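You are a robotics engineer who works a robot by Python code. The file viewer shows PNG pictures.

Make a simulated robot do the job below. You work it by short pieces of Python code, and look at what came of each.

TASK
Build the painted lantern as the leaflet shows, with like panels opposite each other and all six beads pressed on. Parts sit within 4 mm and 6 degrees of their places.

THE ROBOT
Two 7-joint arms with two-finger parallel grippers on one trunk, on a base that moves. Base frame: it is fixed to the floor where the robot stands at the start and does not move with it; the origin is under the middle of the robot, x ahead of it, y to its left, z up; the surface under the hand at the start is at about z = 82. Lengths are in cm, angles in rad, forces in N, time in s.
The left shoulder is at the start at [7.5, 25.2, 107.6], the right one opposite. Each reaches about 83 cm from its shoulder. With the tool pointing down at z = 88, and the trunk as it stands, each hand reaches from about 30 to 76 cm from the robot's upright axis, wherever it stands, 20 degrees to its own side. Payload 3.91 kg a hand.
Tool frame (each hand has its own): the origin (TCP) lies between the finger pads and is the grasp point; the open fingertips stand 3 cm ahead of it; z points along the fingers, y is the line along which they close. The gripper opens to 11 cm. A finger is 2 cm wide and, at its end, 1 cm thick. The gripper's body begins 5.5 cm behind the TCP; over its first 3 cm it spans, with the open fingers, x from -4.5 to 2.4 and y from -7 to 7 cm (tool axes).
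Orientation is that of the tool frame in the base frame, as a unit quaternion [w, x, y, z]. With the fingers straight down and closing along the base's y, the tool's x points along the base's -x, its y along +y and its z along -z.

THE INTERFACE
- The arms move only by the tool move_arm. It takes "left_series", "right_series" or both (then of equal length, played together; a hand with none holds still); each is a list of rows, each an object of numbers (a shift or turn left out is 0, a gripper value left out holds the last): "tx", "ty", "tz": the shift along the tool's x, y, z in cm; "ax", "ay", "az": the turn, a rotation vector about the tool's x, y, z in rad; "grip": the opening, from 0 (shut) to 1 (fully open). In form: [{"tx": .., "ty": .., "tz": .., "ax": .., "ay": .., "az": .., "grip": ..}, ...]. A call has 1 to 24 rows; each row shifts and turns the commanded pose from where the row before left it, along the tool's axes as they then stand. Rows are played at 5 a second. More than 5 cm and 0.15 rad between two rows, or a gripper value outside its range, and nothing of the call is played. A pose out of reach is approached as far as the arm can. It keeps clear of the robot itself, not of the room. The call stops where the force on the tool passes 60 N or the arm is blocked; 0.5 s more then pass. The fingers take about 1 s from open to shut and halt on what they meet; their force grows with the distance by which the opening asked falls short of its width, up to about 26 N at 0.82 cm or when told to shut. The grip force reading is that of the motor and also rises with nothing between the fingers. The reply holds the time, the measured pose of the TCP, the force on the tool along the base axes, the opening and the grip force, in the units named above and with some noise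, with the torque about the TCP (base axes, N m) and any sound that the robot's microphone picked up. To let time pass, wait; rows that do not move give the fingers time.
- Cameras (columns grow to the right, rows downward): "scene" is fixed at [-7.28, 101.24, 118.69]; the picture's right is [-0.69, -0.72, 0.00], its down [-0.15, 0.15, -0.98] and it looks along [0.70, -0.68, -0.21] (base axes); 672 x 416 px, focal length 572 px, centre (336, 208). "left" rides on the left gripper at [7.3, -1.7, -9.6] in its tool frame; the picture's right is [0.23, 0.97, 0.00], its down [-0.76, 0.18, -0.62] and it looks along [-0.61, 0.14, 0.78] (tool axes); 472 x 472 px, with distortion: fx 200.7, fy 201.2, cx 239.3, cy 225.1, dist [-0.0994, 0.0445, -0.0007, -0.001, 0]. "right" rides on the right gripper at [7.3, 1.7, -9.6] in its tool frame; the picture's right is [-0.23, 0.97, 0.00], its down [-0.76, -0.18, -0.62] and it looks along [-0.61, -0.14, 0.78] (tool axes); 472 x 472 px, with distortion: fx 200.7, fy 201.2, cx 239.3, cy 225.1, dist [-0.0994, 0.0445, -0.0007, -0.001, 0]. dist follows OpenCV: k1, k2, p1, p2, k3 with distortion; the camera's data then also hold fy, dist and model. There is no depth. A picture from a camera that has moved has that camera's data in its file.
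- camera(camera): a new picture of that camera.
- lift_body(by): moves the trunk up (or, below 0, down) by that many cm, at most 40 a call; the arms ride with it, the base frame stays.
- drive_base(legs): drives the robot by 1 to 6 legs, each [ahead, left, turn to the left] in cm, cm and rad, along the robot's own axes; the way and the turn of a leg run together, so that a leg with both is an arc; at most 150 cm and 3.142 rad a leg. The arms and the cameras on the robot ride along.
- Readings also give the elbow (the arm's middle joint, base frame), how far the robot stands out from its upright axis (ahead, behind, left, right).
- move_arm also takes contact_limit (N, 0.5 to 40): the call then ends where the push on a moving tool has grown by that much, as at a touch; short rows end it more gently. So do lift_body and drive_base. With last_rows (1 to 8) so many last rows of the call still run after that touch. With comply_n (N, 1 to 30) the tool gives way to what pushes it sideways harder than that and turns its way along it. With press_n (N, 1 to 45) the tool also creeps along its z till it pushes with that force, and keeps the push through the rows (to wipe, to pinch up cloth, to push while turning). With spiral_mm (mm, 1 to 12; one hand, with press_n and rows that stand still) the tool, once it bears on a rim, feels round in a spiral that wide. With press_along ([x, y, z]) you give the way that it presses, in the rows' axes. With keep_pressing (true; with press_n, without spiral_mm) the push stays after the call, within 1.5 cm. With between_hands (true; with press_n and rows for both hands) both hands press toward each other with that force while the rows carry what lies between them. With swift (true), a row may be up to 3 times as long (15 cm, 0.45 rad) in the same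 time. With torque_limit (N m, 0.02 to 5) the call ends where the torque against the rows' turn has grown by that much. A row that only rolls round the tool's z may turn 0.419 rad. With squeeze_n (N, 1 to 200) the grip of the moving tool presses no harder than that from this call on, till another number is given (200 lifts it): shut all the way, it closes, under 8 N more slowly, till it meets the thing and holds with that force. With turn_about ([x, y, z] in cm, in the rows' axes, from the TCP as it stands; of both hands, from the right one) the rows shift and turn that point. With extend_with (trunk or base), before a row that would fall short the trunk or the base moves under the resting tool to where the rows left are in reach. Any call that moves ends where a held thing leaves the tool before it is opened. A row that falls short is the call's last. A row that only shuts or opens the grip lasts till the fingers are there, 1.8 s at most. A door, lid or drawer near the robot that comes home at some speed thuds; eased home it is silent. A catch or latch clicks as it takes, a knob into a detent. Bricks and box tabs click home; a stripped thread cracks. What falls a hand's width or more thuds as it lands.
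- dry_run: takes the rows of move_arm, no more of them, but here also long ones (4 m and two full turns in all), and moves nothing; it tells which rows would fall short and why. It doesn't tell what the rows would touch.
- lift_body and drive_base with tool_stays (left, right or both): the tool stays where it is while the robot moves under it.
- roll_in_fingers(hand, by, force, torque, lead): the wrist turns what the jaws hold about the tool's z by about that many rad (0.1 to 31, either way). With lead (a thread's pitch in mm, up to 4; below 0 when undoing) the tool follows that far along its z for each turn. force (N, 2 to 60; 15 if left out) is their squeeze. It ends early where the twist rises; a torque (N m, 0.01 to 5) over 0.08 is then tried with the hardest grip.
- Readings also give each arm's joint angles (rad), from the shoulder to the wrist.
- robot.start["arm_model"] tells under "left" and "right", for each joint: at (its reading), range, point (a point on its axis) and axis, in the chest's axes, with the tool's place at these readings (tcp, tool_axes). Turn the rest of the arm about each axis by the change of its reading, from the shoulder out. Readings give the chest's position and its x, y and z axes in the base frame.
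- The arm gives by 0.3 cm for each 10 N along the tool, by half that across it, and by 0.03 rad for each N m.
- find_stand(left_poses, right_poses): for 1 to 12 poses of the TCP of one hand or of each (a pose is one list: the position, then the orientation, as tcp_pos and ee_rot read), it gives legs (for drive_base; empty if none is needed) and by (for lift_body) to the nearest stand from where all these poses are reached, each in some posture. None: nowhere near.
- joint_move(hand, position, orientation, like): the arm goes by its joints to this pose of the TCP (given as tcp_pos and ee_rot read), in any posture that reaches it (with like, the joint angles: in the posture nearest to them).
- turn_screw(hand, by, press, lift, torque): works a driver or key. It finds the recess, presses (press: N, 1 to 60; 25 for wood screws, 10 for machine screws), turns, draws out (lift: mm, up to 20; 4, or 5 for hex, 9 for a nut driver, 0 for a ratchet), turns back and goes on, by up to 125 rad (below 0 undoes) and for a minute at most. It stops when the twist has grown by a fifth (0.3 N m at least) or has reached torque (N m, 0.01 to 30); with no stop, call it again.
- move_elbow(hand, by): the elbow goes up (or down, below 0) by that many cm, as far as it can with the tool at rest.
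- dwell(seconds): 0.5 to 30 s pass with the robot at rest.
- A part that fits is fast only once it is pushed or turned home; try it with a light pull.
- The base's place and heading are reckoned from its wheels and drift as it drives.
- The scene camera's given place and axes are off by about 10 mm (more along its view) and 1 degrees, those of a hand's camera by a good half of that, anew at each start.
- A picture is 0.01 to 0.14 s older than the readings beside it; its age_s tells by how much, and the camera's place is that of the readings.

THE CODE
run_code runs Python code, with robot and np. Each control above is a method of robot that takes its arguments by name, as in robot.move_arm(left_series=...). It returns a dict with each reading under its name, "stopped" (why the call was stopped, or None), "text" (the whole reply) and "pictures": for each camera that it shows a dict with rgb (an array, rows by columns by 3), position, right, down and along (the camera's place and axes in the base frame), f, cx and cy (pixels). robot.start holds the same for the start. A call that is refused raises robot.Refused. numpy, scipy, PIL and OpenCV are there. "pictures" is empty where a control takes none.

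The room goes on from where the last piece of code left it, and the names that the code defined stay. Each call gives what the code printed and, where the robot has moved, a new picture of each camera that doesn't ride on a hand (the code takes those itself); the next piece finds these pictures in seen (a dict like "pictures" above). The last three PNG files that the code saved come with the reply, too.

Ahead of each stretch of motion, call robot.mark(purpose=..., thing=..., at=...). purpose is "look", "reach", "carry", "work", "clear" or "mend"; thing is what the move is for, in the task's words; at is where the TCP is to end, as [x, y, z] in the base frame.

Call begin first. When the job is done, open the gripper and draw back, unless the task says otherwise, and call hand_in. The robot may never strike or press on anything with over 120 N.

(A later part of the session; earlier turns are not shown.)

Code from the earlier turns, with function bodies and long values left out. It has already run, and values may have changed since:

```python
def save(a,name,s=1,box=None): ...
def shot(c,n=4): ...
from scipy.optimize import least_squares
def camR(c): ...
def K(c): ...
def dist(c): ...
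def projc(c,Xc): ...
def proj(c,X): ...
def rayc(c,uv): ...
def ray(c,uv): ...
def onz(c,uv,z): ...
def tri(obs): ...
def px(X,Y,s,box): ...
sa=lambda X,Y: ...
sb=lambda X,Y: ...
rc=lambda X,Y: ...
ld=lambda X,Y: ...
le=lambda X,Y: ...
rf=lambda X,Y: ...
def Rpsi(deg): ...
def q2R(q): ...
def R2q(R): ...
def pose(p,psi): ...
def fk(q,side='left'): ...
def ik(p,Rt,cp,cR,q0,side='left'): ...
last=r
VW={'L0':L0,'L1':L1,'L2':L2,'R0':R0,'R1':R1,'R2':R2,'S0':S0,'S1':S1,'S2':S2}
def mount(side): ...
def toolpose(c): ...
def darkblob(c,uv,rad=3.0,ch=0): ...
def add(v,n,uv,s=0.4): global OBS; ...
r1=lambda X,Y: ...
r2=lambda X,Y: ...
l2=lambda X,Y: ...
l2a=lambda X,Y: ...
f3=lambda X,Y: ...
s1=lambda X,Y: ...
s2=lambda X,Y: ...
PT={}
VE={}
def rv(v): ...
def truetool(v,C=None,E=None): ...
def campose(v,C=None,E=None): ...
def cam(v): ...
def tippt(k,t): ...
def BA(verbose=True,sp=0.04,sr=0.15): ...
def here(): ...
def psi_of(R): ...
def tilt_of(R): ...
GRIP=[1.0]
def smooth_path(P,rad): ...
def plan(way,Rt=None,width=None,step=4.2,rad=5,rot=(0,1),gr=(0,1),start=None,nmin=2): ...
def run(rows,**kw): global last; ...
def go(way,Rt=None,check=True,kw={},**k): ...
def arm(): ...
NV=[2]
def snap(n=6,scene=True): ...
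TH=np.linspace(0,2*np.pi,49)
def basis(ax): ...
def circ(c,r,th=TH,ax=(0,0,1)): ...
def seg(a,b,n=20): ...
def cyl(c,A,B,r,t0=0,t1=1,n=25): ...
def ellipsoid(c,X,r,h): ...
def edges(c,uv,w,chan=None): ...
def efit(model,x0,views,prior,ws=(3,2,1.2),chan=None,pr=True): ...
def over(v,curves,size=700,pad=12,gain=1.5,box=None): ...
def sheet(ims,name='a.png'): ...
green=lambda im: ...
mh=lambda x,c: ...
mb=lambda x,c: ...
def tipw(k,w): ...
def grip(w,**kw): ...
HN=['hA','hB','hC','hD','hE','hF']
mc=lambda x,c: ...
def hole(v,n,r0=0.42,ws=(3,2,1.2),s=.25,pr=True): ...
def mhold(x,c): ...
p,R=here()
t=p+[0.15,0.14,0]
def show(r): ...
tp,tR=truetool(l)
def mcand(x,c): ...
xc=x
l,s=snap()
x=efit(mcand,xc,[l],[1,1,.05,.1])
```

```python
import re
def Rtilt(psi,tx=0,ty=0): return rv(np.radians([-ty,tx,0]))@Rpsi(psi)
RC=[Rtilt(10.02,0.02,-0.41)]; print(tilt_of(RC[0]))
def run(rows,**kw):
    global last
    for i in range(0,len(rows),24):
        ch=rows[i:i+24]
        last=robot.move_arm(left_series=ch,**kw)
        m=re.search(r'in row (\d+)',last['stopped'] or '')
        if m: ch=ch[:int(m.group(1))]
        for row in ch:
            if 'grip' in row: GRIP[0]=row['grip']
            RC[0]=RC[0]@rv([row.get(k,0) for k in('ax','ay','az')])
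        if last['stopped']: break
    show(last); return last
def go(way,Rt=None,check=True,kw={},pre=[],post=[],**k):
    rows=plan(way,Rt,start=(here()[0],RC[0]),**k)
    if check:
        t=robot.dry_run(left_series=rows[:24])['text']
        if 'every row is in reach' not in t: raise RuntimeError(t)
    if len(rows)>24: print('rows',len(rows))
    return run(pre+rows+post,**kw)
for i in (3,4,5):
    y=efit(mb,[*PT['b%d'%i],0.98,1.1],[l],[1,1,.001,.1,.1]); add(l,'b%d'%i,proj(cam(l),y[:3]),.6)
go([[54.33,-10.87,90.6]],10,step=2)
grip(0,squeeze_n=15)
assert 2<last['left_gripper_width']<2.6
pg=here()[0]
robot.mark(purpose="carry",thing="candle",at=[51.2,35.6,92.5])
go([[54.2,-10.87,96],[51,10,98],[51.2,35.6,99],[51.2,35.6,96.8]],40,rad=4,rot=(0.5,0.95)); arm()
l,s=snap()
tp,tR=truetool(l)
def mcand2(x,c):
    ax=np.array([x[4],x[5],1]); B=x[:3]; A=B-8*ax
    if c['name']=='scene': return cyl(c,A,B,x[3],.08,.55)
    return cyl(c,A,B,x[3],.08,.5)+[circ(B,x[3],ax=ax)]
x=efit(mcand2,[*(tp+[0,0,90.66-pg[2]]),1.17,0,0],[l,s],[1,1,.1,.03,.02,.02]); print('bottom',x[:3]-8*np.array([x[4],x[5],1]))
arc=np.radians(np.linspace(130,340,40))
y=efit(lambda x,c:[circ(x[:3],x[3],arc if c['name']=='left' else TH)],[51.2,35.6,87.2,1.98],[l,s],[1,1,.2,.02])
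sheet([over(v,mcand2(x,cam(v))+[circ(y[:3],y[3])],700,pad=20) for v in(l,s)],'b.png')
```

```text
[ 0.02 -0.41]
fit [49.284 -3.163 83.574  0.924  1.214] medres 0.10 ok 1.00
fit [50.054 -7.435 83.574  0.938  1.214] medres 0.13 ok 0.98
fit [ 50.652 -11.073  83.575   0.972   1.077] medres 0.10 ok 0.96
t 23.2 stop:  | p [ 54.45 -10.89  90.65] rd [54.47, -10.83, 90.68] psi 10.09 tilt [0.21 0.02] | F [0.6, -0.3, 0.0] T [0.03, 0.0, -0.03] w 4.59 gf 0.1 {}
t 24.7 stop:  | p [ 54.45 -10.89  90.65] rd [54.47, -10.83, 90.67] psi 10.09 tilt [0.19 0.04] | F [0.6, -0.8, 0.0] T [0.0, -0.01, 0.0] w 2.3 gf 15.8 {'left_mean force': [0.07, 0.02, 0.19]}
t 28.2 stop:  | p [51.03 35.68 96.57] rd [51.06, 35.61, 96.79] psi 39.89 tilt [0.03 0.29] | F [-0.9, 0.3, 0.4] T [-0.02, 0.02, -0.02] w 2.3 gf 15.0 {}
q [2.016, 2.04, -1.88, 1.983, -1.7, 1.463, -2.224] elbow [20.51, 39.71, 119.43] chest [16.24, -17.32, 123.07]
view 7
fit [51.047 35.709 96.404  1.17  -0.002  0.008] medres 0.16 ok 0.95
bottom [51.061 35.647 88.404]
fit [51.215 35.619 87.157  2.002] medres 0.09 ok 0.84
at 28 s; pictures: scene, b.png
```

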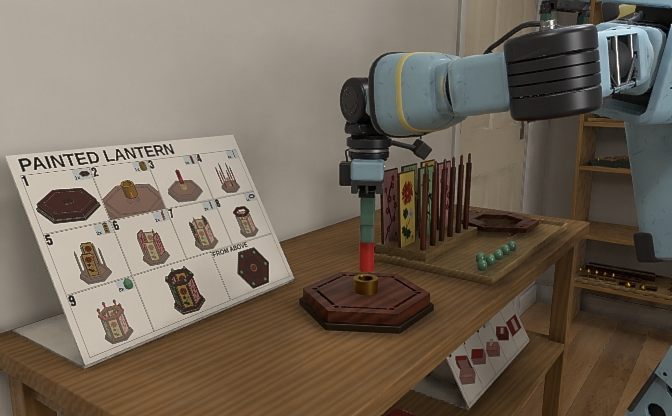

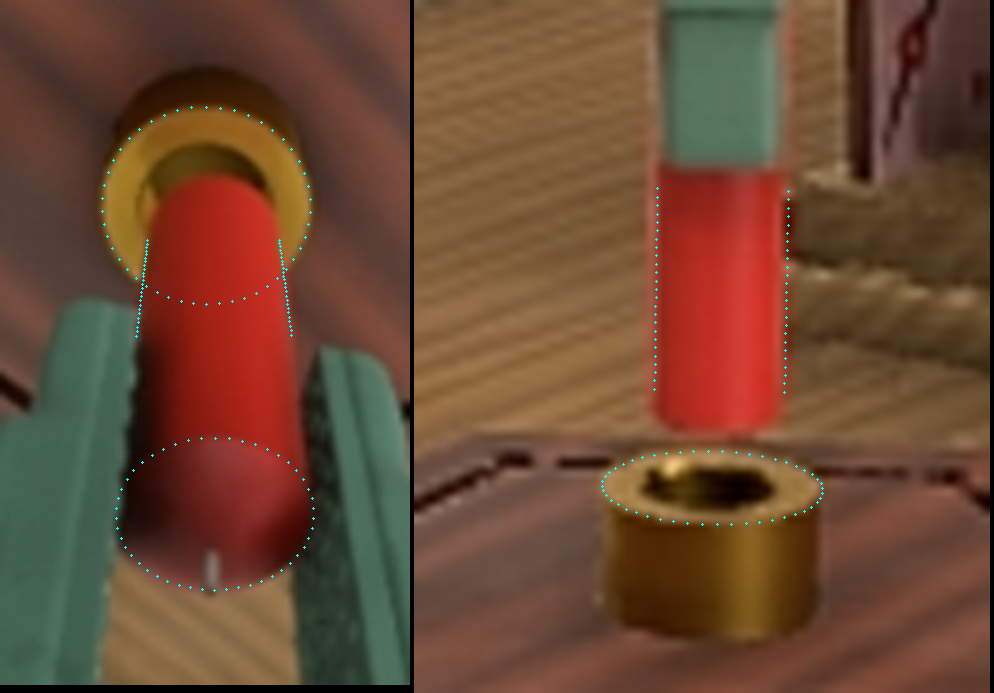

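```python
p,R=here(); t=p+[0.16,-0.03,0]
go([[t[0],t[1],96.0],[t[0],t[1],91.2]],None,step=0.5,rad=0.2,kw=dict(contact_limit=5))
robot.mark(purpose="work",thing="candle",at=[51.2,35.6,92.5])
if here()[0][2]<94.5: run([{}]*3,press_n=10)
l,s=snap()
sheet([over(l,[],700,box=[150,100,330,280]),over(s,[],700,box=[330,220,410,300])],'b.png')
```

```text
t 30.8 stop: stopped in row 10 (left hand): the force on the tool changed by as much as was asked; the commanded pose now lies on the row's line, as far along as the tool go | p [51.15 35.57 93.41] rd [51.11, 35.56, 93.29] psi 39.90 tilt [0.03 0.3 ] | F [0.1, -0.5, -0.2] T [0.01, -0.03, -0.03] w 2.3 gf 15.4 {}
t 31.6 stop:  | p [51.12 35.5  93.37] rd [51.14, 35.52, 93.28] psi 39.90 tilt [0.04 0.04] | F [-2.0, 0.3, 10.0] T [0.1, 0.1, 0.02] w 2.3 gf 15.3 {'left_mean force': [-1.97, 0.91, 7.69]}
view 8
at 32 s; pictures: scene, b.png
```

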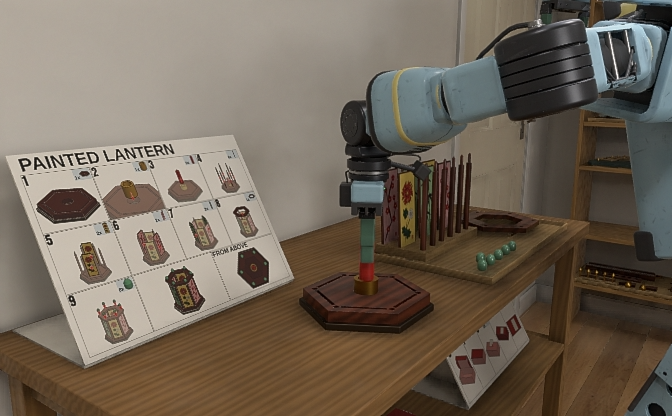

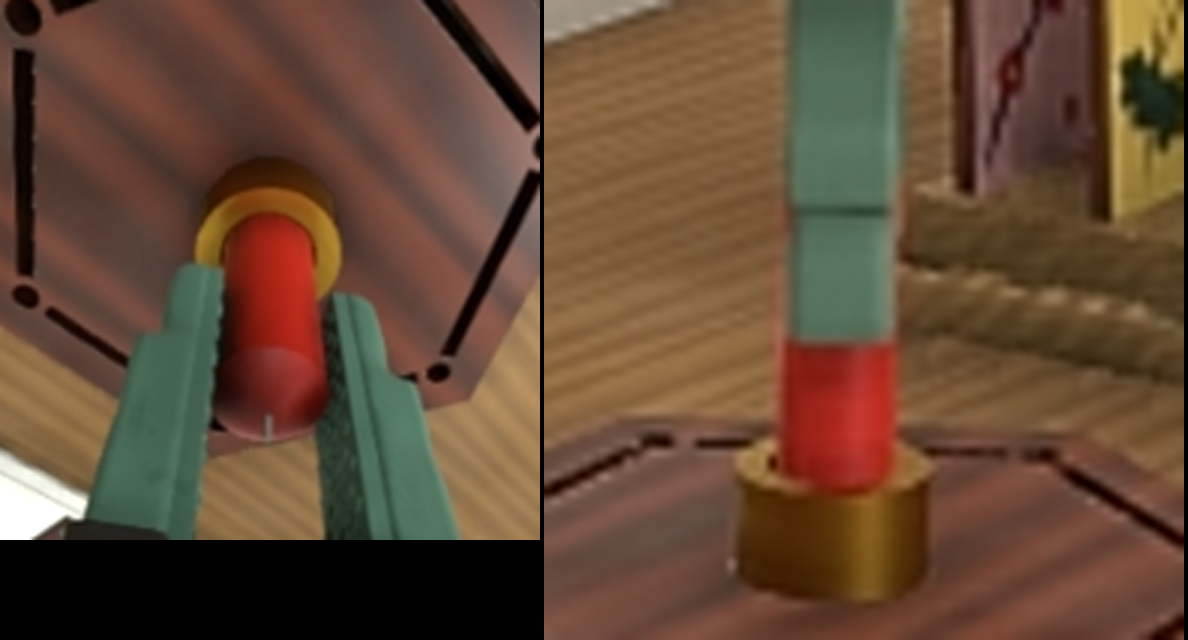

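```python
for n in ['hA','hB','hF']: hole('L7',n,.45,ws=(2,1.2),pr=False)
BA(False)
ht=PT['holdertop']
im0=over('L3',[circ(ht-[0,0,d],1.2,np.radians(np.linspace(-50,50,15))) for d in (0,2,3)],500)
u=np.array([np.cos(np.radians(9.85)),np.sin(np.radians(9.85)),0]); w_=np.array([-u[1],u[0],0])
tops=[(1432,203),(1147,266),(870,323),(602,386),(347,450),(106,517)]
bots=[(1152,180),(973,220),(803,262),(638,304),(477,344),(313,386)]
def mpost(x,c,z0=84.4):
    A=np.array([x[0],x[1],z0]); B=x[2:5]
    return cyl(c,A,B,x[5],.05,.97,30)+([circ(B,x[5])] if c['name']=='left' else [])
POST={}
for i in range(6):
    a=onz(cam('L2'),l2a(*bots[i]),84.4); b=onz(cam('L2'),l2a(*tops[i]),100.2)
    POST[i+1]=efit(mpost,[a[0],a[1],*b,0.6],['L2','S2']+(['R2'] if i>2 else []),[.3,.3,.3,.3,.3,.05],ws=(2,1.2))
sheet([im0,over('S2',sum([mpost(x,cam('S2')) for x in POST.values()],[]),900)])
sheet([over('L2',sum([mpost(x,cam('L2')) for x in POST.values()],[]),1400)],'b.png')
for n in HN: print(n,PT[n])
```

```text
cost 108 dof 299
left [ 0.157  0.     0.646  0.448 -0.362  0.372] +- [0.038 0.028 0.147 0.181 0.159 0.124]
right [-0.118  0.221 -0.092  0.29   0.089  0.135] +- [0.138 0.11  0.164 0.235 0.213 0.191]
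scene [-1.247  0.057 -0.458 -0.553  0.918 -0.681] +- [0.218 0.162 0.217 0.154 0.163 0.162]
pre [-0.284 -0.047  0.774] +- [0.067 0.098 0.153]
tip [0.982 5.599 2.955] +- [0.015 0.02  0.142]
fit [ 60.633   7.842  60.636   7.794 100.402   0.616] medres 0.11 ok 0.85
fit [ 61.454   3.341  61.406   3.479 100.336   0.616] medres 0.15 ok 0.86
fit [ 62.274  -1.021  62.146  -0.871 100.416   0.608] medres 0.16 ok 0.93
fit [ 62.914  -5.239  62.912  -5.168 100.405   0.618] medres 0.11 ok 0.96
fit [ 63.709  -9.485  63.677  -9.489 100.324   0.608] medres 0.14 ok 0.87
fit [ 64.417 -13.85   64.417 -13.878 100.095   0.578] medres 0.17 ok 0.93
hA [44.704 30.141 85.001]
hB [43.241 38.481 84.998]
hC [49.729 43.923 84.998]
hD [57.693 41.022 84.997]
hE [59.162 32.676 85.   ]
hF [52.67  27.238 85.002]
at 32 s; pictures: a.png, b.png
```

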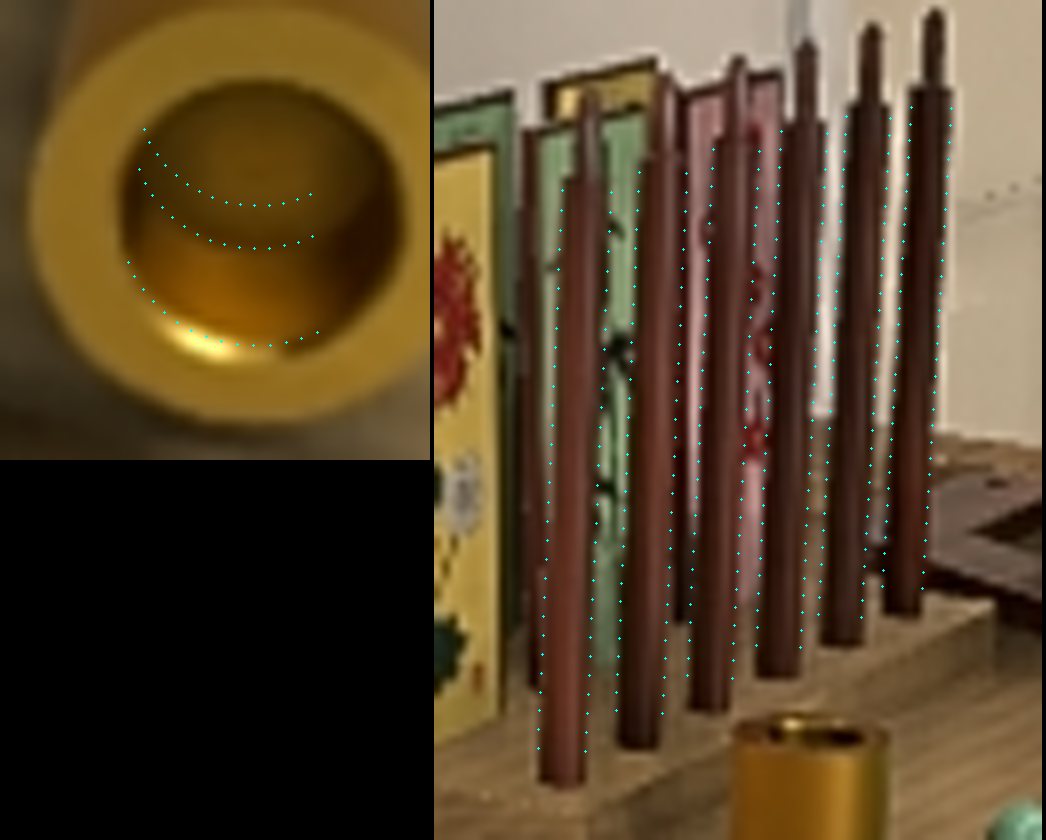

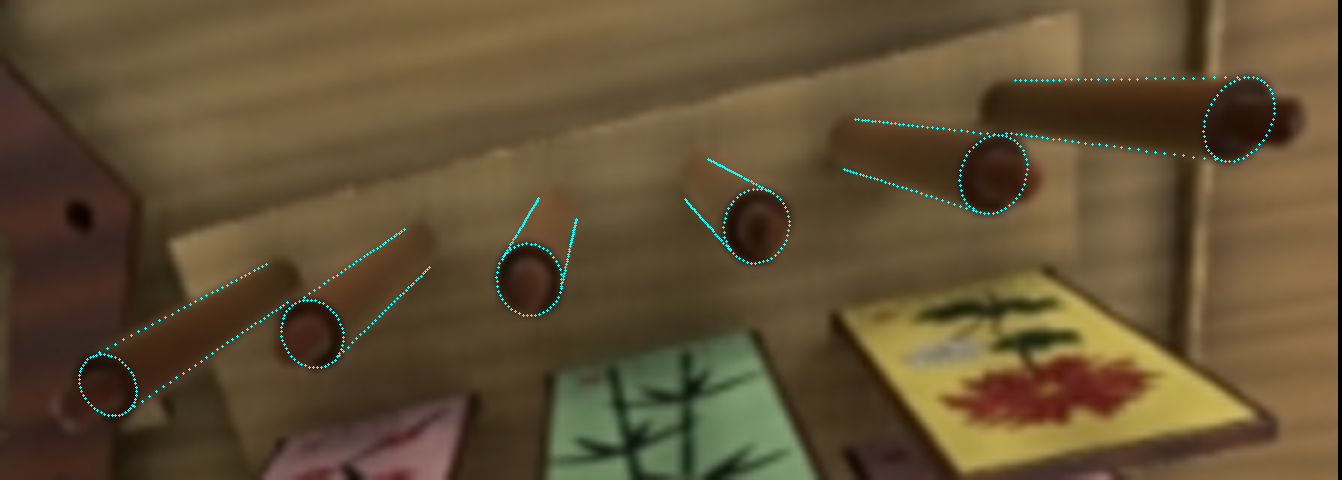

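```python
robot.mark(purpose="clear",thing="candle",at=[51.2,35.6,100])
grip(3.8)
x=POST[1]
robot.mark(purpose="reach",thing="post",at=[float(x[2]),float(x[3]),98.6])
go([[51.15,35.55,103],[x[2],x[3]+4,109.5],[x[2],x[3],109.5],[x[2],x[3],106.5]],10,width=2.8,gr=(.3,.8),rot=(.2,.85),rad=5); arm()
l,s=snap()
for i in range(1,5):
    y=efit(mpost,POST[i],[l,'L2','S2'],[.3,.3,.3,.3,.3,.05],ws=(2,1.2))
    y=efit(mc,[*y[2:5],.61],[l],[1,1,.001,.1],ws=(3,2,1.2))
sheet([over(l,sum([mpost(POST[i],cam(l)) for i in(1,2,3)],[]),900,pad=40),over(s,[],500,box=[330,220,410,300])],'b.png')
```

```text
t 32.6 stop:  | p [51.15 35.59 93.39] rd [51.29, 35.6, 93.31] psi 39.79 tilt [0.03 0.11] | F [0.5, -0.4, 0.9] T [0.03, 0.01, -0.04] w 3.82 gf 0.1 {'left_mean force': [0.26, -0.17, 0.13]}
t 35.7 stop:  | p [ 60.62   7.81 106.04] rd [60.65, 7.76, 106.02] psi 9.98 tilt [-0.06  0.19] | F [0.0, -0.4, 0.1] T [-0.02, -0.02, -0.03] w 2.79 gf 0.1 {}
q [1.984, 1.293, -1.677, 2.124, -1.51, 1.583, -1.878] elbow [43.7, 33.63, 124.31] chest [15.99, -17.34, 123.44]
view 9
fit [ 60.639   7.787  60.634   7.826 100.362   0.609] medres 0.14 ok 0.88
fit [ 60.617   7.828 100.362   0.63 ] medres 0.06 ok 0.82
fit [ 61.426   3.431  61.416   3.526 100.251   0.605] medres 0.16 ok 0.84
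fit [ 61.446   3.504 100.251   0.638] medres 0.05 ok 0.69
fit [ 62.321  -0.943  62.16   -0.852 100.276   0.61 ] medres 0.19 ok 0.92
fit [ 62.204  -0.843 100.276   0.658] medres 0.10 ok 0.78
fit [ 62.932  -5.301  62.918  -5.17  100.353   0.625] medres 0.09 ok 0.85
fit [ 62.914  -5.159 100.353   0.637] medres 0.03 ok 0.78
at 36 s; pictures: scene, b.png
```

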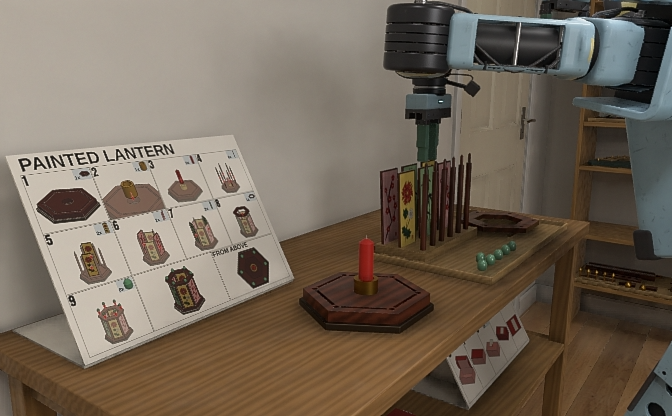

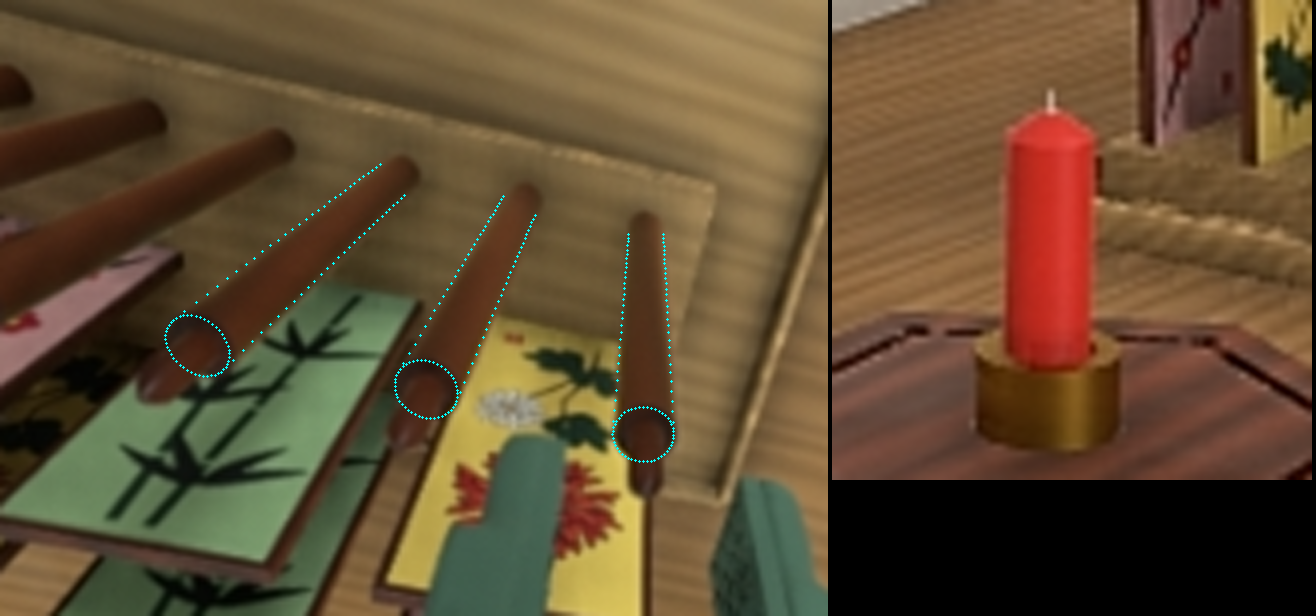

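```python
go([[60.63,7.82,98.6]],10,step=2.5)
grip(0,squeeze_n=200)
assert 0.8<last['left_gripper_width']<1.4
pg=here()[0]
h=PT['hC']
robot.mark(purpose="carry",thing="post",at=[float(h[0]),float(h[1]),99.2])
go([[pg[0],pg[1],104.2],[57,38,104.2],[h[0],h[1],104],[h[0],h[1],102.2]],40,rad=[2.8,6,1.7],rot=(0.2,0.9)); arm()
l,s=snap()
tp,tR=truetool(l)
def mheld(x,c):
    A=x[:3]; B=A+16*np.array([x[3],x[4],1])
    if c['name']=='scene': return cyl(c,A,B,x[5],.03,.66,45)
    return cyl(c,A,B,x[6],.03,.6,45)
xh=efit(mheld,[*(tp+tR@[0,0,pg[2]-84.4]),0,0,.61,.61],[l,s],[1,1,.001,.02,.02,.03,.03])
sheet([over(l,mheld(xh,cam(l))+[circ(h,.45)],700,pad=25),over(s,mheld(xh,cam(s))+[circ(h,.45)],900,pad=10),over(s,[h,xh[:3]],600,pad=10)],'b.png')
```

```text
t 36.8 stop:  | p [60.57  7.99 98.62] rd [60.72, 7.96, 98.65] psi 10.04 tilt [0.01 0.08] | F [0.0, -0.7, 0.1] T [-0.02, -0.01, -0.01] w 2.79 gf 0.1 {}
t 37.4 stop:  | p [60.55  8.   98.63] rd [60.71, 7.96, 98.65] psi 10.03 tilt [-0.02  0.09] | F [0.1, -0.5, -0.6] T [-0.02, -0.01, 0.0] w 1.2 gf 25.9 {'left_mean force': [0.22, 0.21, 0.23]}
t 40.6 stop:  | p [ 49.77  43.9  102.17] rd [49.77, 43.86, 102.1] psi 39.93 tilt [0.09 0.1 ] | F [-0.2, -0.1, 0.0] T [0.0, 0.0, 0.03] w 1.19 gf 26.6 {}
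q [2.009, 2.08, -1.684, 1.773, -1.642, 1.623, -2.491] elbow [19.32, 39.34, 119.65] chest [16.21, -17.34, 123.08]
view 10
fit [49.758 43.753 87.945  0.002  0.008  0.619  0.605] medres 0.10 ok 0.97
at 41 s; pictures: scene, b.png
```

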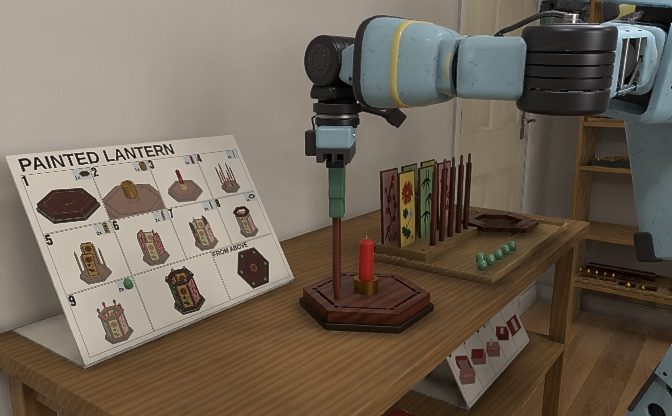

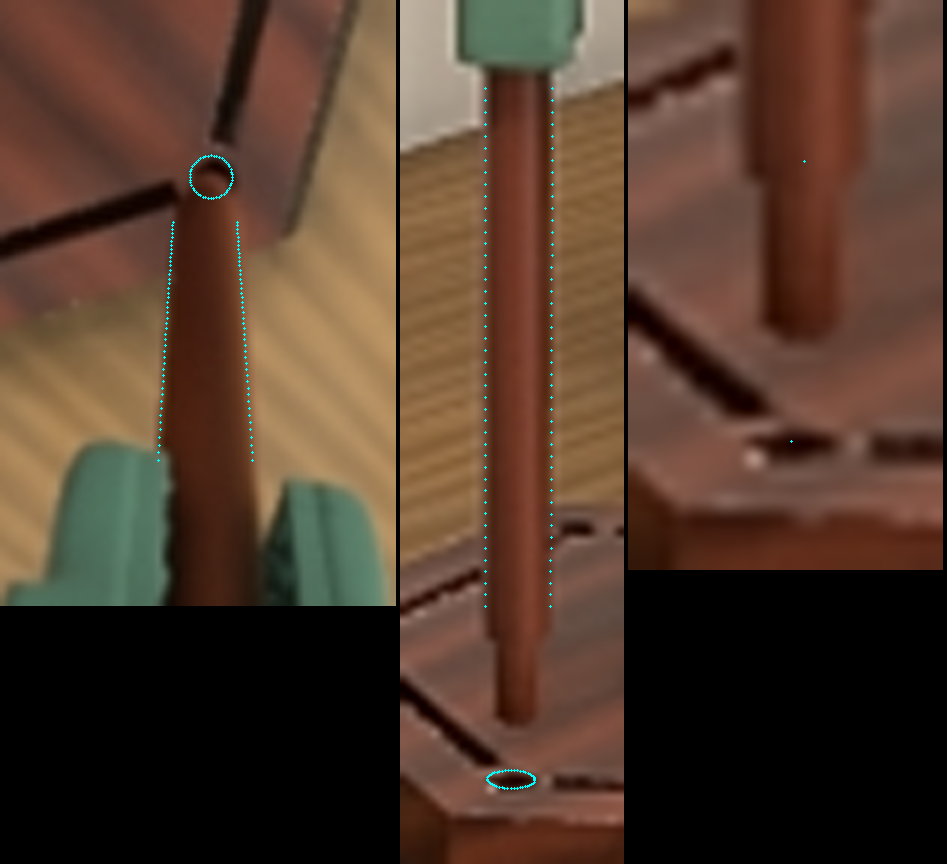

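```python
def reg(l,skip=()):
    VE.pop(l,None); ob=[]
    for n in HN:
        if n in skip: continue
        uv=proj(cam(l),PT[n])
        if not(8<uv[0]<464 and 8<uv[1]<260): continue
        x=efit(mc,[*PT[n],.45],[l],[1,1,.001,.2],ws=(2,1.2),pr=False)
        if efit.ok>.93 and efit.res<.2 and abs(x[3]-.45)<.06: ob.append((n,proj(cam(l),x[:3])))
    if ob:
        def f(e):
            p,R=campose(l,None,{l:e}); return np.r_[np.concatenate([(projc(VW[l],(PT[n]-p)@R)-uv)/.25 for n,uv in ob]),e/[.06,.06,.06,.15,.15,.15]]
        s=least_squares(f,np.zeros(6)); VE[l]=s.x; print('reg',[o[0] for o in ob],s.x,'res px',np.abs(s.fun[:-6]).max().round(2)*.25)
def postmeas(hn,dz):
    l,s=snap(); reg(l,skip=DONE+[hn]); tp,tR=truetool(l)
    x=efit(mheld,[*(tp+tR@[0,0,dz]),0,0,.61,.61],[l,s],[1,1,.001,.02,.02,.03,.03])
    tip=x[:3]-1.7*np.array([x[3],x[4],1]); d=PT[hn]-tip; print('tip',tip,'to go',d)
    postmeas.im=[over(l,mheld(x,cam(l))+[circ(PT[hn],.45)],500,pad=25),over(s,mheld(x,cam(s))+[circ(PT[hn],.45)],600,pad=10)]
    return d,x
DONE=[]
dz=pg[2]-84.4
d,x=postmeas('hC',dz)
p=here()[0]
go([p+[d[0],d[1],d[2]+0.35]],None,step=0.5)
d,x=postmeas('hC',dz); sheet(postmeas.im)
```

```text
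view 11
reg ['hB', 'hD', 'hE', 'hF'] [ 0.014 -0.065 -0.028 -0.057 -0.006  0.065] res px 0.1875
fit [49.794 43.717 87.917  0.002  0.008  0.62   0.61 ] medres 0.09 ok 0.95
tip [49.79  43.703 86.217] to go [-0.061  0.22  -1.219]
t 41.2 stop:  | p [ 49.59  44.   101.34] rd [49.76, 44.02, 101.33] psi 40.02 tilt [0.12 0.1 ] | F [-0.1, -0.4, -0.9] T [0.01, -0.06, -0.01] w 1.19 gf 25.6 {}
view 12
reg ['hB', 'hD', 'hE'] [ 0.141  0.018 -0.055  0.045 -0.128  0.057] res px 0.3175
fit [49.776 43.908 87.056  0.     0.009  0.605  0.609] medres 0.09 ok 0.95
tip [49.776 43.892 85.356] to go [-0.048  0.031 -0.359]
at 41 s; pictures: scene, a.png
```

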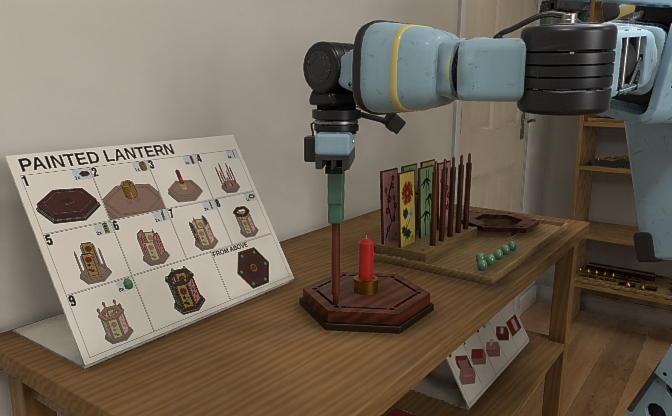

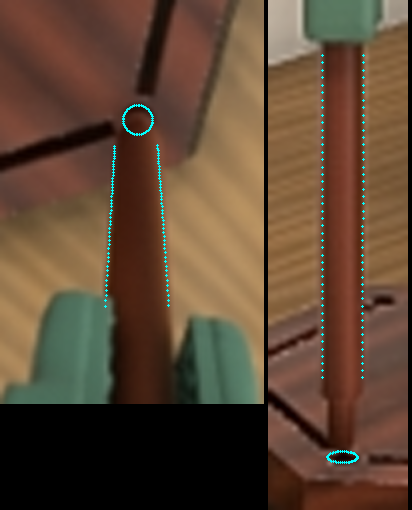

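```python
def rel(ds,Rt=None,**k):
    p=here()[0]; return go([p+np.array(d) for d in ds],Rt,**k)
rel([[-.04,.03,-0.2],[-.04,.03,-2.25]],step=0.4,rad=.1,kw=dict(contact_limit=4))
if here()[0][2]<100.5:
    robot.mark(purpose="work",thing="post",at=[float(h[0]),float(h[1]),99.2])
    run([{}]*4,press_n=12)
d,x=postmeas('hC',dz); sheet(postmeas.im+[over('S%d'%NV[0],[h],500,pad=20)])
```

```text
t 43.8 stop: stopped in row 9 (left hand): the force on the tool changed by as much as was asked; the commanded pose now lies on the row's line, as far along as the tool got | p [49.74 43.94 99.25] rd [49.78, 44.01, 99.36] psi 40.00 tilt [0.06 0.14] | F [0.7, 0.5, -0.2] T [0.06, -0.01, -0.04] w 1.19 gf 26.0 {}
t 44.8 stop:  | p [49.76 43.95 99.21] rd [49.8, 43.96, 99.45] psi 40.01 tilt [ 0.02 -0.16] | F [-0.2, 1.2, 11.6] T [0.09, 0.07, 0.0] w 1.19 gf 26.2 {'left_mean force': [-0.76, 0.49, 10.09]}
view 13
reg ['hB', 'hD', 'hE'] [-0.004 -0.036 -0.011 -0.027  0.004  0.024] res px 0.1475
fit [49.843 43.803 84.975 -0.005  0.014  0.608  0.603] medres 0.09 ok 0.96
tip [49.851 43.78  83.275] to go [-0.123  0.143  1.722]
at 45 s; pictures: scene, a.png
```

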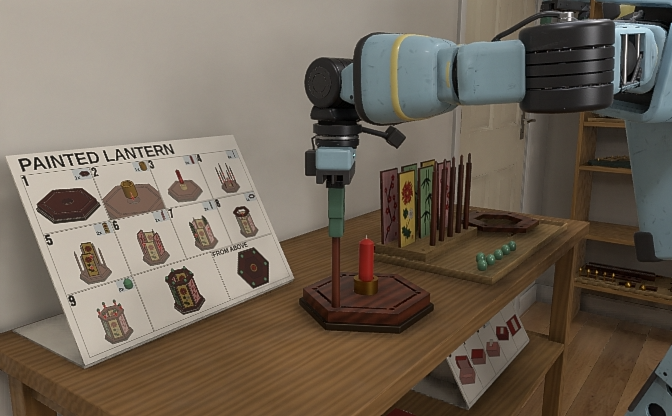

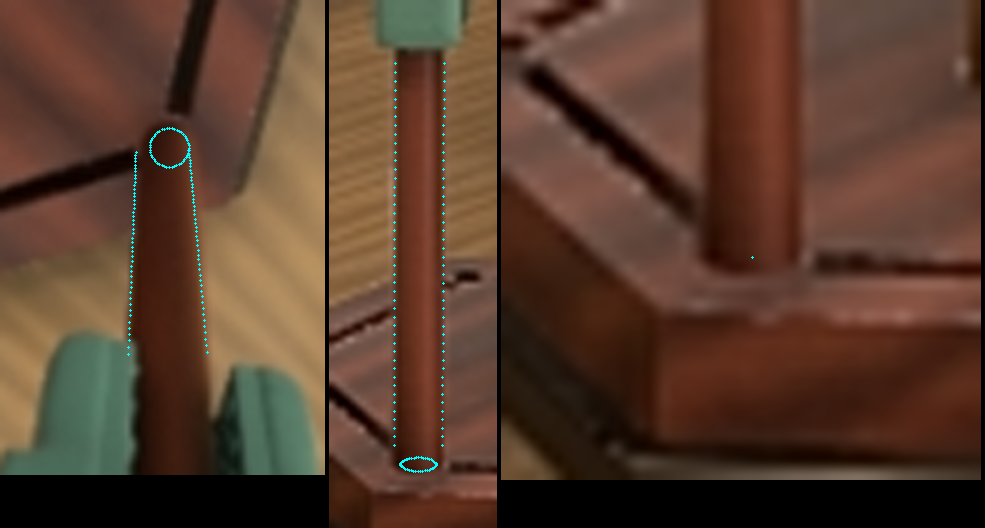

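```python
for k in (11,12,13):
    l,s='L%d'%k,'S%d'%k; tp,tR=truetool(l)
    x=efit(mheld,[*(tp+tR@[0,0,dz]),0,0,.61,.61],[l,s],[1,1,.001,.02,.02,.03,.03],pr=False); print(tR.T@(x[:3]-tp),tR.T@(x[:3]+10*np.array([x[3],x[4],1])-tp))
sheet([over('L%d'%k,[circ(PT['hC'],.45)],600,box=[210,100,270,200],gain=2) for k in(12,13)],'b.png')
DONE.append('hC')
def topost(i):
    p=here()[0]; x=POST[i]
    robot.mark(purpose="clear",thing="post",at=[float(p[0]),float(p[1]),108])
    grip(2.8)
    robot.mark(purpose="reach",thing="post",at=[float(x[2]),float(x[3]),98.6])
    go([[p[0],p[1],110.2],[x[2],x[3],110.2],[x[2],x[3],105.5]],10,rot=(.2,.85),rad=[3.5,4])
POST[2][2:4]=[61.42,3.5]; POST[3][2:4]=[62.17,-0.85]
topost(2)
l,s=snap()
def mstand(x,c,t0=.04,t1=.96):
    return cyl(c,[x[0],x[1],85],[x[2],x[3],101],x[4],t0,t1,40)
y=efit(mstand,[*h[:2],*h[:2],.61],[s],[.05,.05,.5,.5,.03])
y2=efit(mc,[*POST[2][2:4],100.33,.63],[l],[1,1,.001,.1]); print(y2[:3]-truetool(l)[0])
sheet([over(s,mstand(y,cam(s)),700,pad=25),over(l,mc(y2,None),700,pad=60)])
```

```text
[ 0.035 -0.089 14.228] [-0.006 -0.052  4.228]
[ 0.02  -0.104 14.228] [-0.025 -0.042  4.228]
[ 0.028 -0.172 14.228] [-0.034 -0.012  4.228]
t 46.1 stop:  | p [49.68 43.97 99.32] rd [49.9, 43.98, 99.35] psi 39.93 tilt [0.32 0.01] | F [-0.3, -0.2, -0.3] T [0.02, -0.01, 0.0] w 2.78 gf 0.2 {'left_mean force': [0.12, 0.02, 0.1]}
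t 50.3 stop:  | p [ 61.44   3.35 104.9 ] rd [61.55, 3.46, 104.91] psi 10.06 tilt [0.13 0.29] | F [-0.4, 0.7, 0.1] T [0.02, 0.02, -0.01] w 2.78 gf 0.1 {}
view 14
fit [49.729 43.923 49.716 44.034  0.613] medres 0.08 ok 0.96
fit [ 61.267   3.318 100.33    0.639] medres 0.09 ok 0.90
[-0.169 -0.029 -4.57 ]
at 50 s; pictures: scene, b.png, a.png
```

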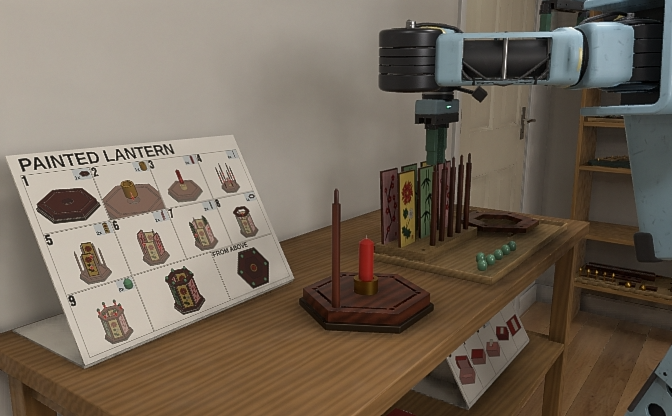

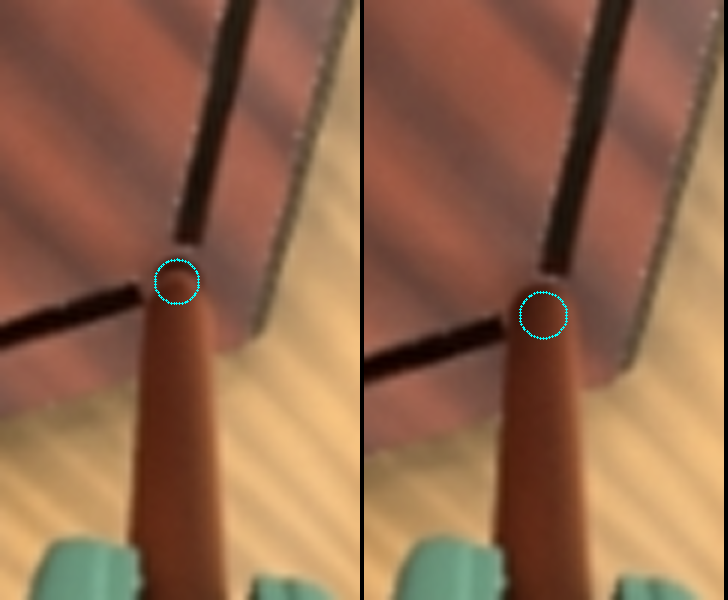

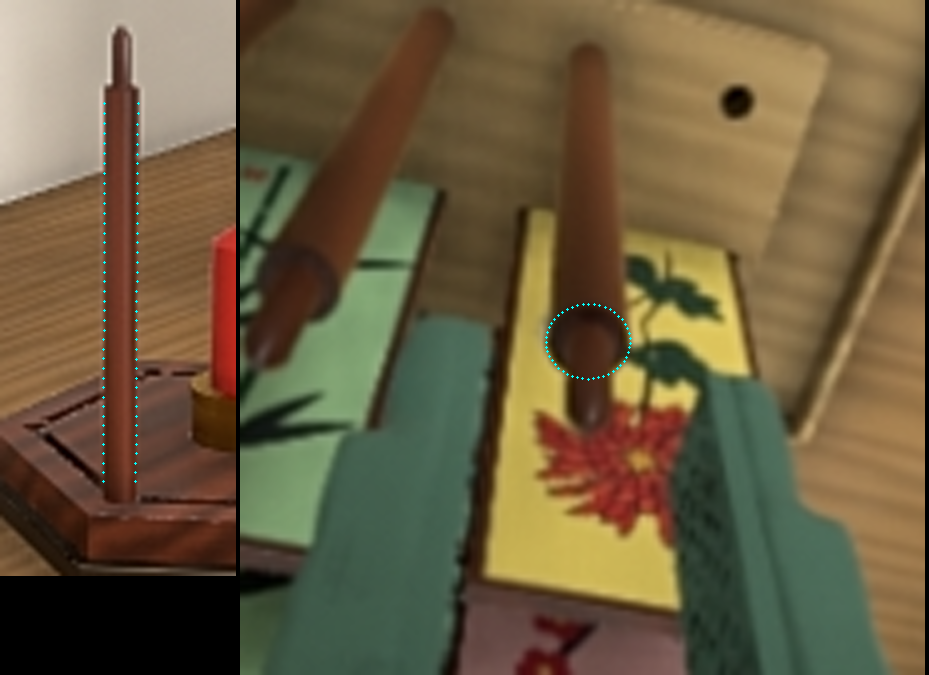

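```python
def postmeas(hn,dz):
    l,s=snap(); reg(l,skip=DONE+[hn]); tp,tR=truetool(l)
    def m(x,c):
        A=tp+tR@[x[0],0,dz]; B=tp+tR@[x[0]+x[1],0,dz-16]
        return cyl(c,A,B,x[2],.03,.66,45)
    x=efit(m,[0,0,.61],[s],[1,.2,.03])
    tip=tp+tR@[x[0]-x[1]*1.7/16,0,dz+1.7]; d=PT[hn]-tip; print('tip',tip,'to go',d)
    postmeas.im=[over(l,m(x,cam(l))+[circ(PT[hn],.45)],600,pad=25,gain=2),over(s,m(x,cam(s))+[circ(PT[hn],.45)],700,pad=10),over(s,[PT[hn],tip],400,pad=10)]
    return d,x
def takepost(i,hn,via):
    global dz,h
    l='L%d'%NV[0]
    y2=efit(mc,[*POST[i][2:4],100.33,.63],[l],[1,1,.001,.1]); tp=truetool(l)[0]; d=y2[:3]-tp; print('grasp corr',d)
    assert np.abs(d[:2]).max()<.5
    rel([[d[0],d[1],-2],[d[0],d[1],98.6-tp[2]]],10,step=2.5)
    grip(0)
    assert 0.8<last['left_gripper_width']<1.4
    pg=(here()[0]+last['left_tcp_pos'])/2; dz=pg[2]-84.4; h=PT[hn]; p=here()[0]
    robot.mark(purpose="carry",thing="post",at=[float(h[0]),float(h[1]),99.2])
    go([[p[0],p[1],104.2]]+[[*v,104.2] for v in via]+[[h[0],h[1],104],[h[0],h[1],101.8]],40,rad=[2.8]+[5]*len(via)+[1.7],rot=(0.2,0.9))
    return postmeas(hn,dz)
d,x=takepost(2,'hD',[]); sheet(postmeas.im)
```

```text
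fit [ 61.267   3.318 100.33    0.639] medres 0.09 ok 0.90
grasp corr [-0.169 -0.029 -4.57 ]
t 51.5 stop:  | p [61.4   3.49 98.69] rd [61.33, 3.51, 98.54] psi 10.08 tilt [-0.07  0.21] | F [0.9, 0.5, 0.6] T [-0.01, -0.02, 0.02] w 2.78 gf 0.0 {}
t 52.1 stop:  | p [61.27  3.5  98.67] rd [61.32, 3.54, 98.7] psi 10.05 tilt [0.1  0.21] | F [0.5, -0.8, 0.0] T [0.05, 0.0, 0.02] w 1.21 gf 25.9 {'left_mean force': [-0.04, 0.07, 0.3]}
t 55.1 stop:  | p [ 57.85  40.91 101.8 ] rd [57.86, 41.03, 101.79] psi 40.02 tilt [0.07 0.08] | F [-0.5, -0.1, 0.0] T [-0.03, -0.04, 0.02] w 1.2 gf 26.1 {}
view 15
reg ['hB', 'hE'] [-0.065  0.073 -0.051  0.096  0.054  0.011] res px 0.29
fit [ 0.039 -0.06   0.615] medres 0.07 ok 1.00
tip [57.727 40.944 85.762] to go [-0.034  0.079 -0.765]
at 55 s; pictures: scene, a.png
```

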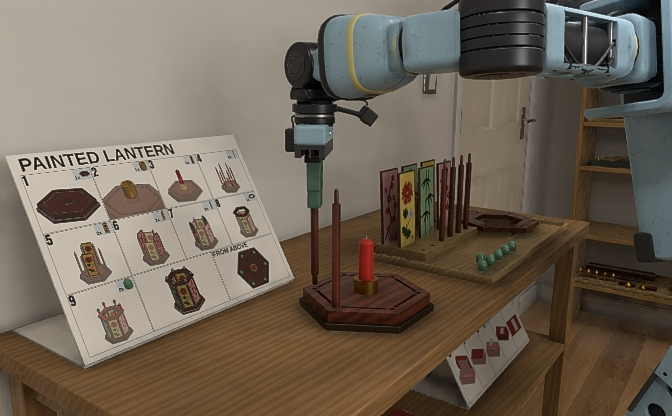

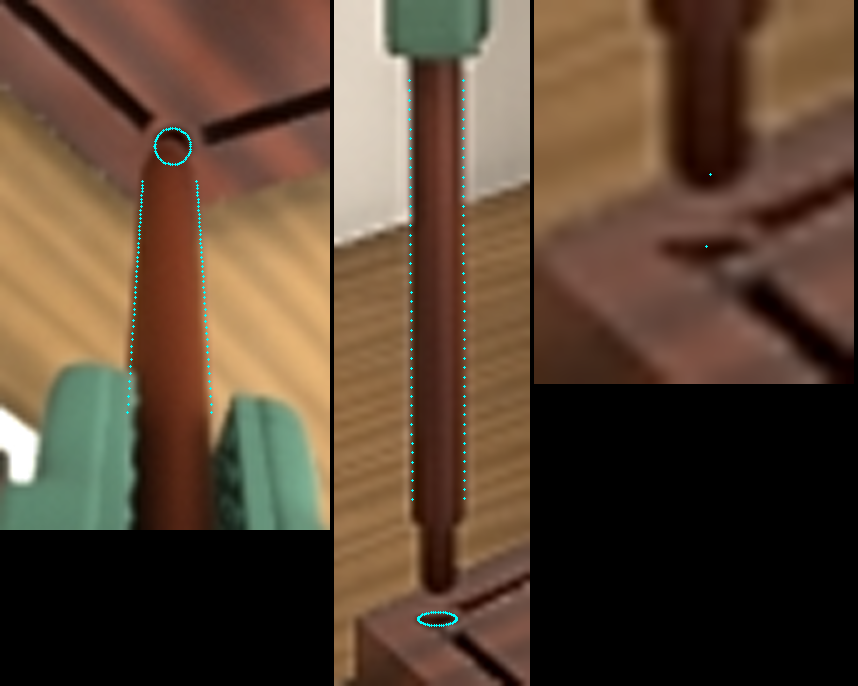

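```python
def zt(): return (here()[0][2]+last['left_tcp_pos'][2])/2
def setpost(hn,d):
    rel([[d[0],d[1],min(d[2]+.4,-.15)],[d[0],d[1],d[2]-2.0]],step=0.4,rad=.1,kw=dict(contact_limit=4))
    assert zt()-dz<85.4,'on the rim'
    robot.mark(purpose="work",thing="post",at=[float(h[0]),float(h[1]),99.2])
    run([{}]*3,press_n=11)
    DONE.append(hn)
def topost(i):
    p=here()[0]; x=POST[i]
    robot.mark(purpose="clear",thing="post",at=[float(p[0]),float(p[1]),108])
    grip(2.8)
    robot.mark(purpose="reach",thing="post",at=[float(x[2]),float(x[3]),98.6])
    go([[p[0],p[1],110.2],[x[2],x[3],110.2],[x[2],x[3],106.2]],10,rot=(.2,.85),rad=[3.5,4])
    return snap()
setpost('hD',d)
topost(3)
d,x=takepost(3,'hE',[]); sheet(postmeas.im)
```

```text
t 57.6 stop: stopped in row 10 (left hand): the force on the tool changed by as much as was asked; the commanded pose now lies on the row's line, as far along as the tool go | p [57.84 40.98 99.41] rd [57.83, 41.05, 99.31] psi 40.07 tilt [ 0.07 -0.01] | F [-0.4, -0.2, 0.5] T [0.03, -0.03, 0.0] w 1.2 gf 25.3 {}
t 58.3 stop:  | p [57.77 40.96 99.37] rd [57.81, 41.02, 99.31] psi 40.07 tilt [ 0.01 -0.08] | F [-1.1, 0.4, 12.2] T [0.05, 0.11, -0.02] w 1.2 gf 26.0 {'left_mean force': [-0.65, 0.57, 7.93]}
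t 59.8 stop:  | p [57.74 41.08 99.45] rd [57.85, 41.07, 99.32] psi 40.07 tilt [0.22 0.09] | F [0.5, 0.0, -0.5] T [-0.01, -0.01, 0.0] w 2.81 gf 0.0 {'left_mean force': [-0.23, -0.36, -0.14]}
t 63.5 stop:  | p [ 62.12  -0.78 105.65] rd [62.2, -0.86, 105.6] psi 10.18 tilt [ 0.02 -0.23] | F [0.4, -0.3, 0.2] T [-0.01, 0.01, 0.02] w 2.81 gf 0.0 {}
view 16
fit [ 62.19   -0.784 100.33    0.634] medres 0.08 ok 0.90
grasp corr [ 0.072 -0.002 -5.32 ]
t 64.7 stop:  | p [62.1  -0.78 98.59] rd [62.09, -0.83, 98.62] psi 10.13 tilt [ 0.08 -0.12] | F [-0.4, -0.4, -0.4] T [-0.02, -0.04, 0.04] w 2.81 gf 0.1 {}
t 65.2 stop:  | p [62.1  -0.8  98.58] rd [62.09, -0.84, 98.61] psi 10.12 tilt [ 0.08 -0.12] | F [0.3, 0.2, -0.1] T [0.02, -0.02, 0.0] w 1.21 gf 25.9 {'left_mean force': [0.42, 0.36, 0.18]}
t 68.3 stop:  | p [ 59.22  32.55 101.76] rd [59.3, 32.53, 101.83] psi 39.81 tilt [-0.06 -0.08] | F [0.0, -0.7, -0.6] T [0.03, 0.02, -0.02] w 1.2 gf 25.6 {}
view 17
reg ['hA', 'hB', 'hF'] [ 0.028  0.014 -0.039  0.003 -0.071 -0.038] res px 0.1075
fit [0.067 0.058 0.584] medres 0.09 ok 1.00
tip [59.225 32.545 85.831] to go [-0.064  0.131 -0.831]
at 68 s; pictures: scene, a.png
```

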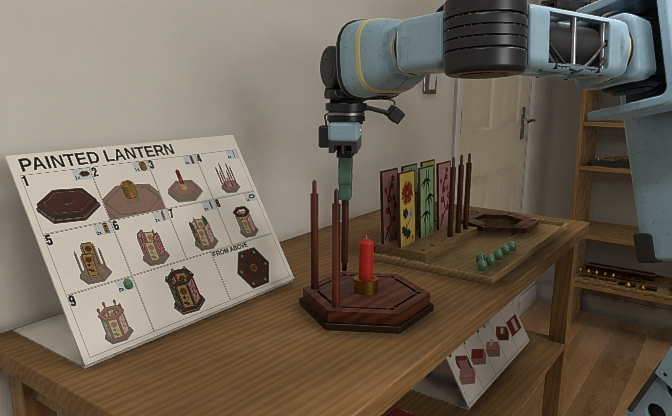

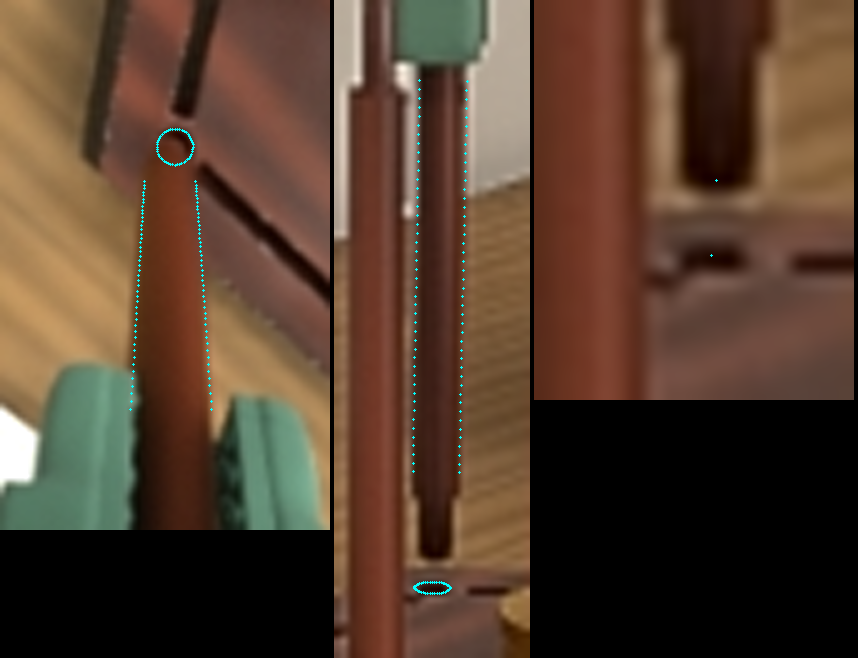

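```python
setpost('hE',d)
topost(4)
d,x=takepost(4,'hF',[]); sheet(postmeas.im)
```

```text
t 70.9 stop: stopped in row 10 (left hand): the force on the tool changed by as much as was asked; the commanded pose now lies on the row's line, as far along as the tool go | p [59.21 32.69 99.37] rd [59.26, 32.69, 99.35] psi 39.84 tilt [-0.16 -0.05] | F [0.3, 0.1, 0.4] T [0.04, 0.02, 0.01] w 1.2 gf 25.4 {}
t 71.6 stop:  | p [59.2  32.68 99.36] rd [59.25, 32.67, 99.35] psi 39.88 tilt [-0.19 -0.12] | F [-0.5, 0.0, 11.4] T [0.01, 0.12, 0.0] w 1.2 gf 26.0 {'left_mean force': [-0.56, 0.26, 8.38]}
t 73.1 stop:  | p [59.24 32.73 99.37] rd [59.29, 32.73, 99.36] psi 39.83 tilt [-0.1   0.01] | F [0.3, -0.3, 0.8] T [-0.03, -0.06, 0.02] w 2.79 gf 0.0 {'left_mean force': [-0.08, 0.13, -0.27]}
t 76.5 stop:  | p [ 62.69  -5.05 105.64] rd [62.88, -5.12, 105.74] psi 10.19 tilt [0.15 0.04] | F [0.0, -0.4, -0.4] T [0.0, -0.02, -0.01] w 2.79 gf 0.1 {}
view 18
fit [ 62.78   -5.108 100.33    0.639] medres 0.07 ok 0.80
grasp corr [ 0.094 -0.062 -5.31 ]
t 77.8 stop:  | p [62.99 -5.16 98.64] rd [63.02, -5.11, 98.78] psi 10.20 tilt [0.09 0.11] | F [1.0, -0.1, 1.0] T [-0.01, 0.0, -0.02] w 2.79 gf 0.0 {}
t 78.3 stop:  | p [62.96 -5.15 98.54] rd [63.01, -5.11, 98.77] psi 9.95 tilt [0.1  0.17] | F [0.1, 0.4, 0.1] T [0.02, 0.02, -0.02] w 1.19 gf 25.8 {'left_mean force': [-0.02, 0.01, -0.17]}
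t 81.3 stop:  | p [ 52.74  27.24 101.97] rd [52.8, 27.26, 102.04] psi 39.90 tilt [0.04 0.12] | F [-0.3, -0.5, -0.5] T [0.01, 0.03, 0.0] w 1.18 gf 25.9 {}
view 19
reg ['hA', 'hB'] [ 0.002  0.026 -0.001  0.016 -0.005 -0.023] res px 0.1
fit [0.076 0.092 0.625] medres 0.07 ok 0.78
tip [52.682 27.193 86.019] to go [-0.012  0.045 -1.018]
at 81 s; pictures: scene, a.png
```

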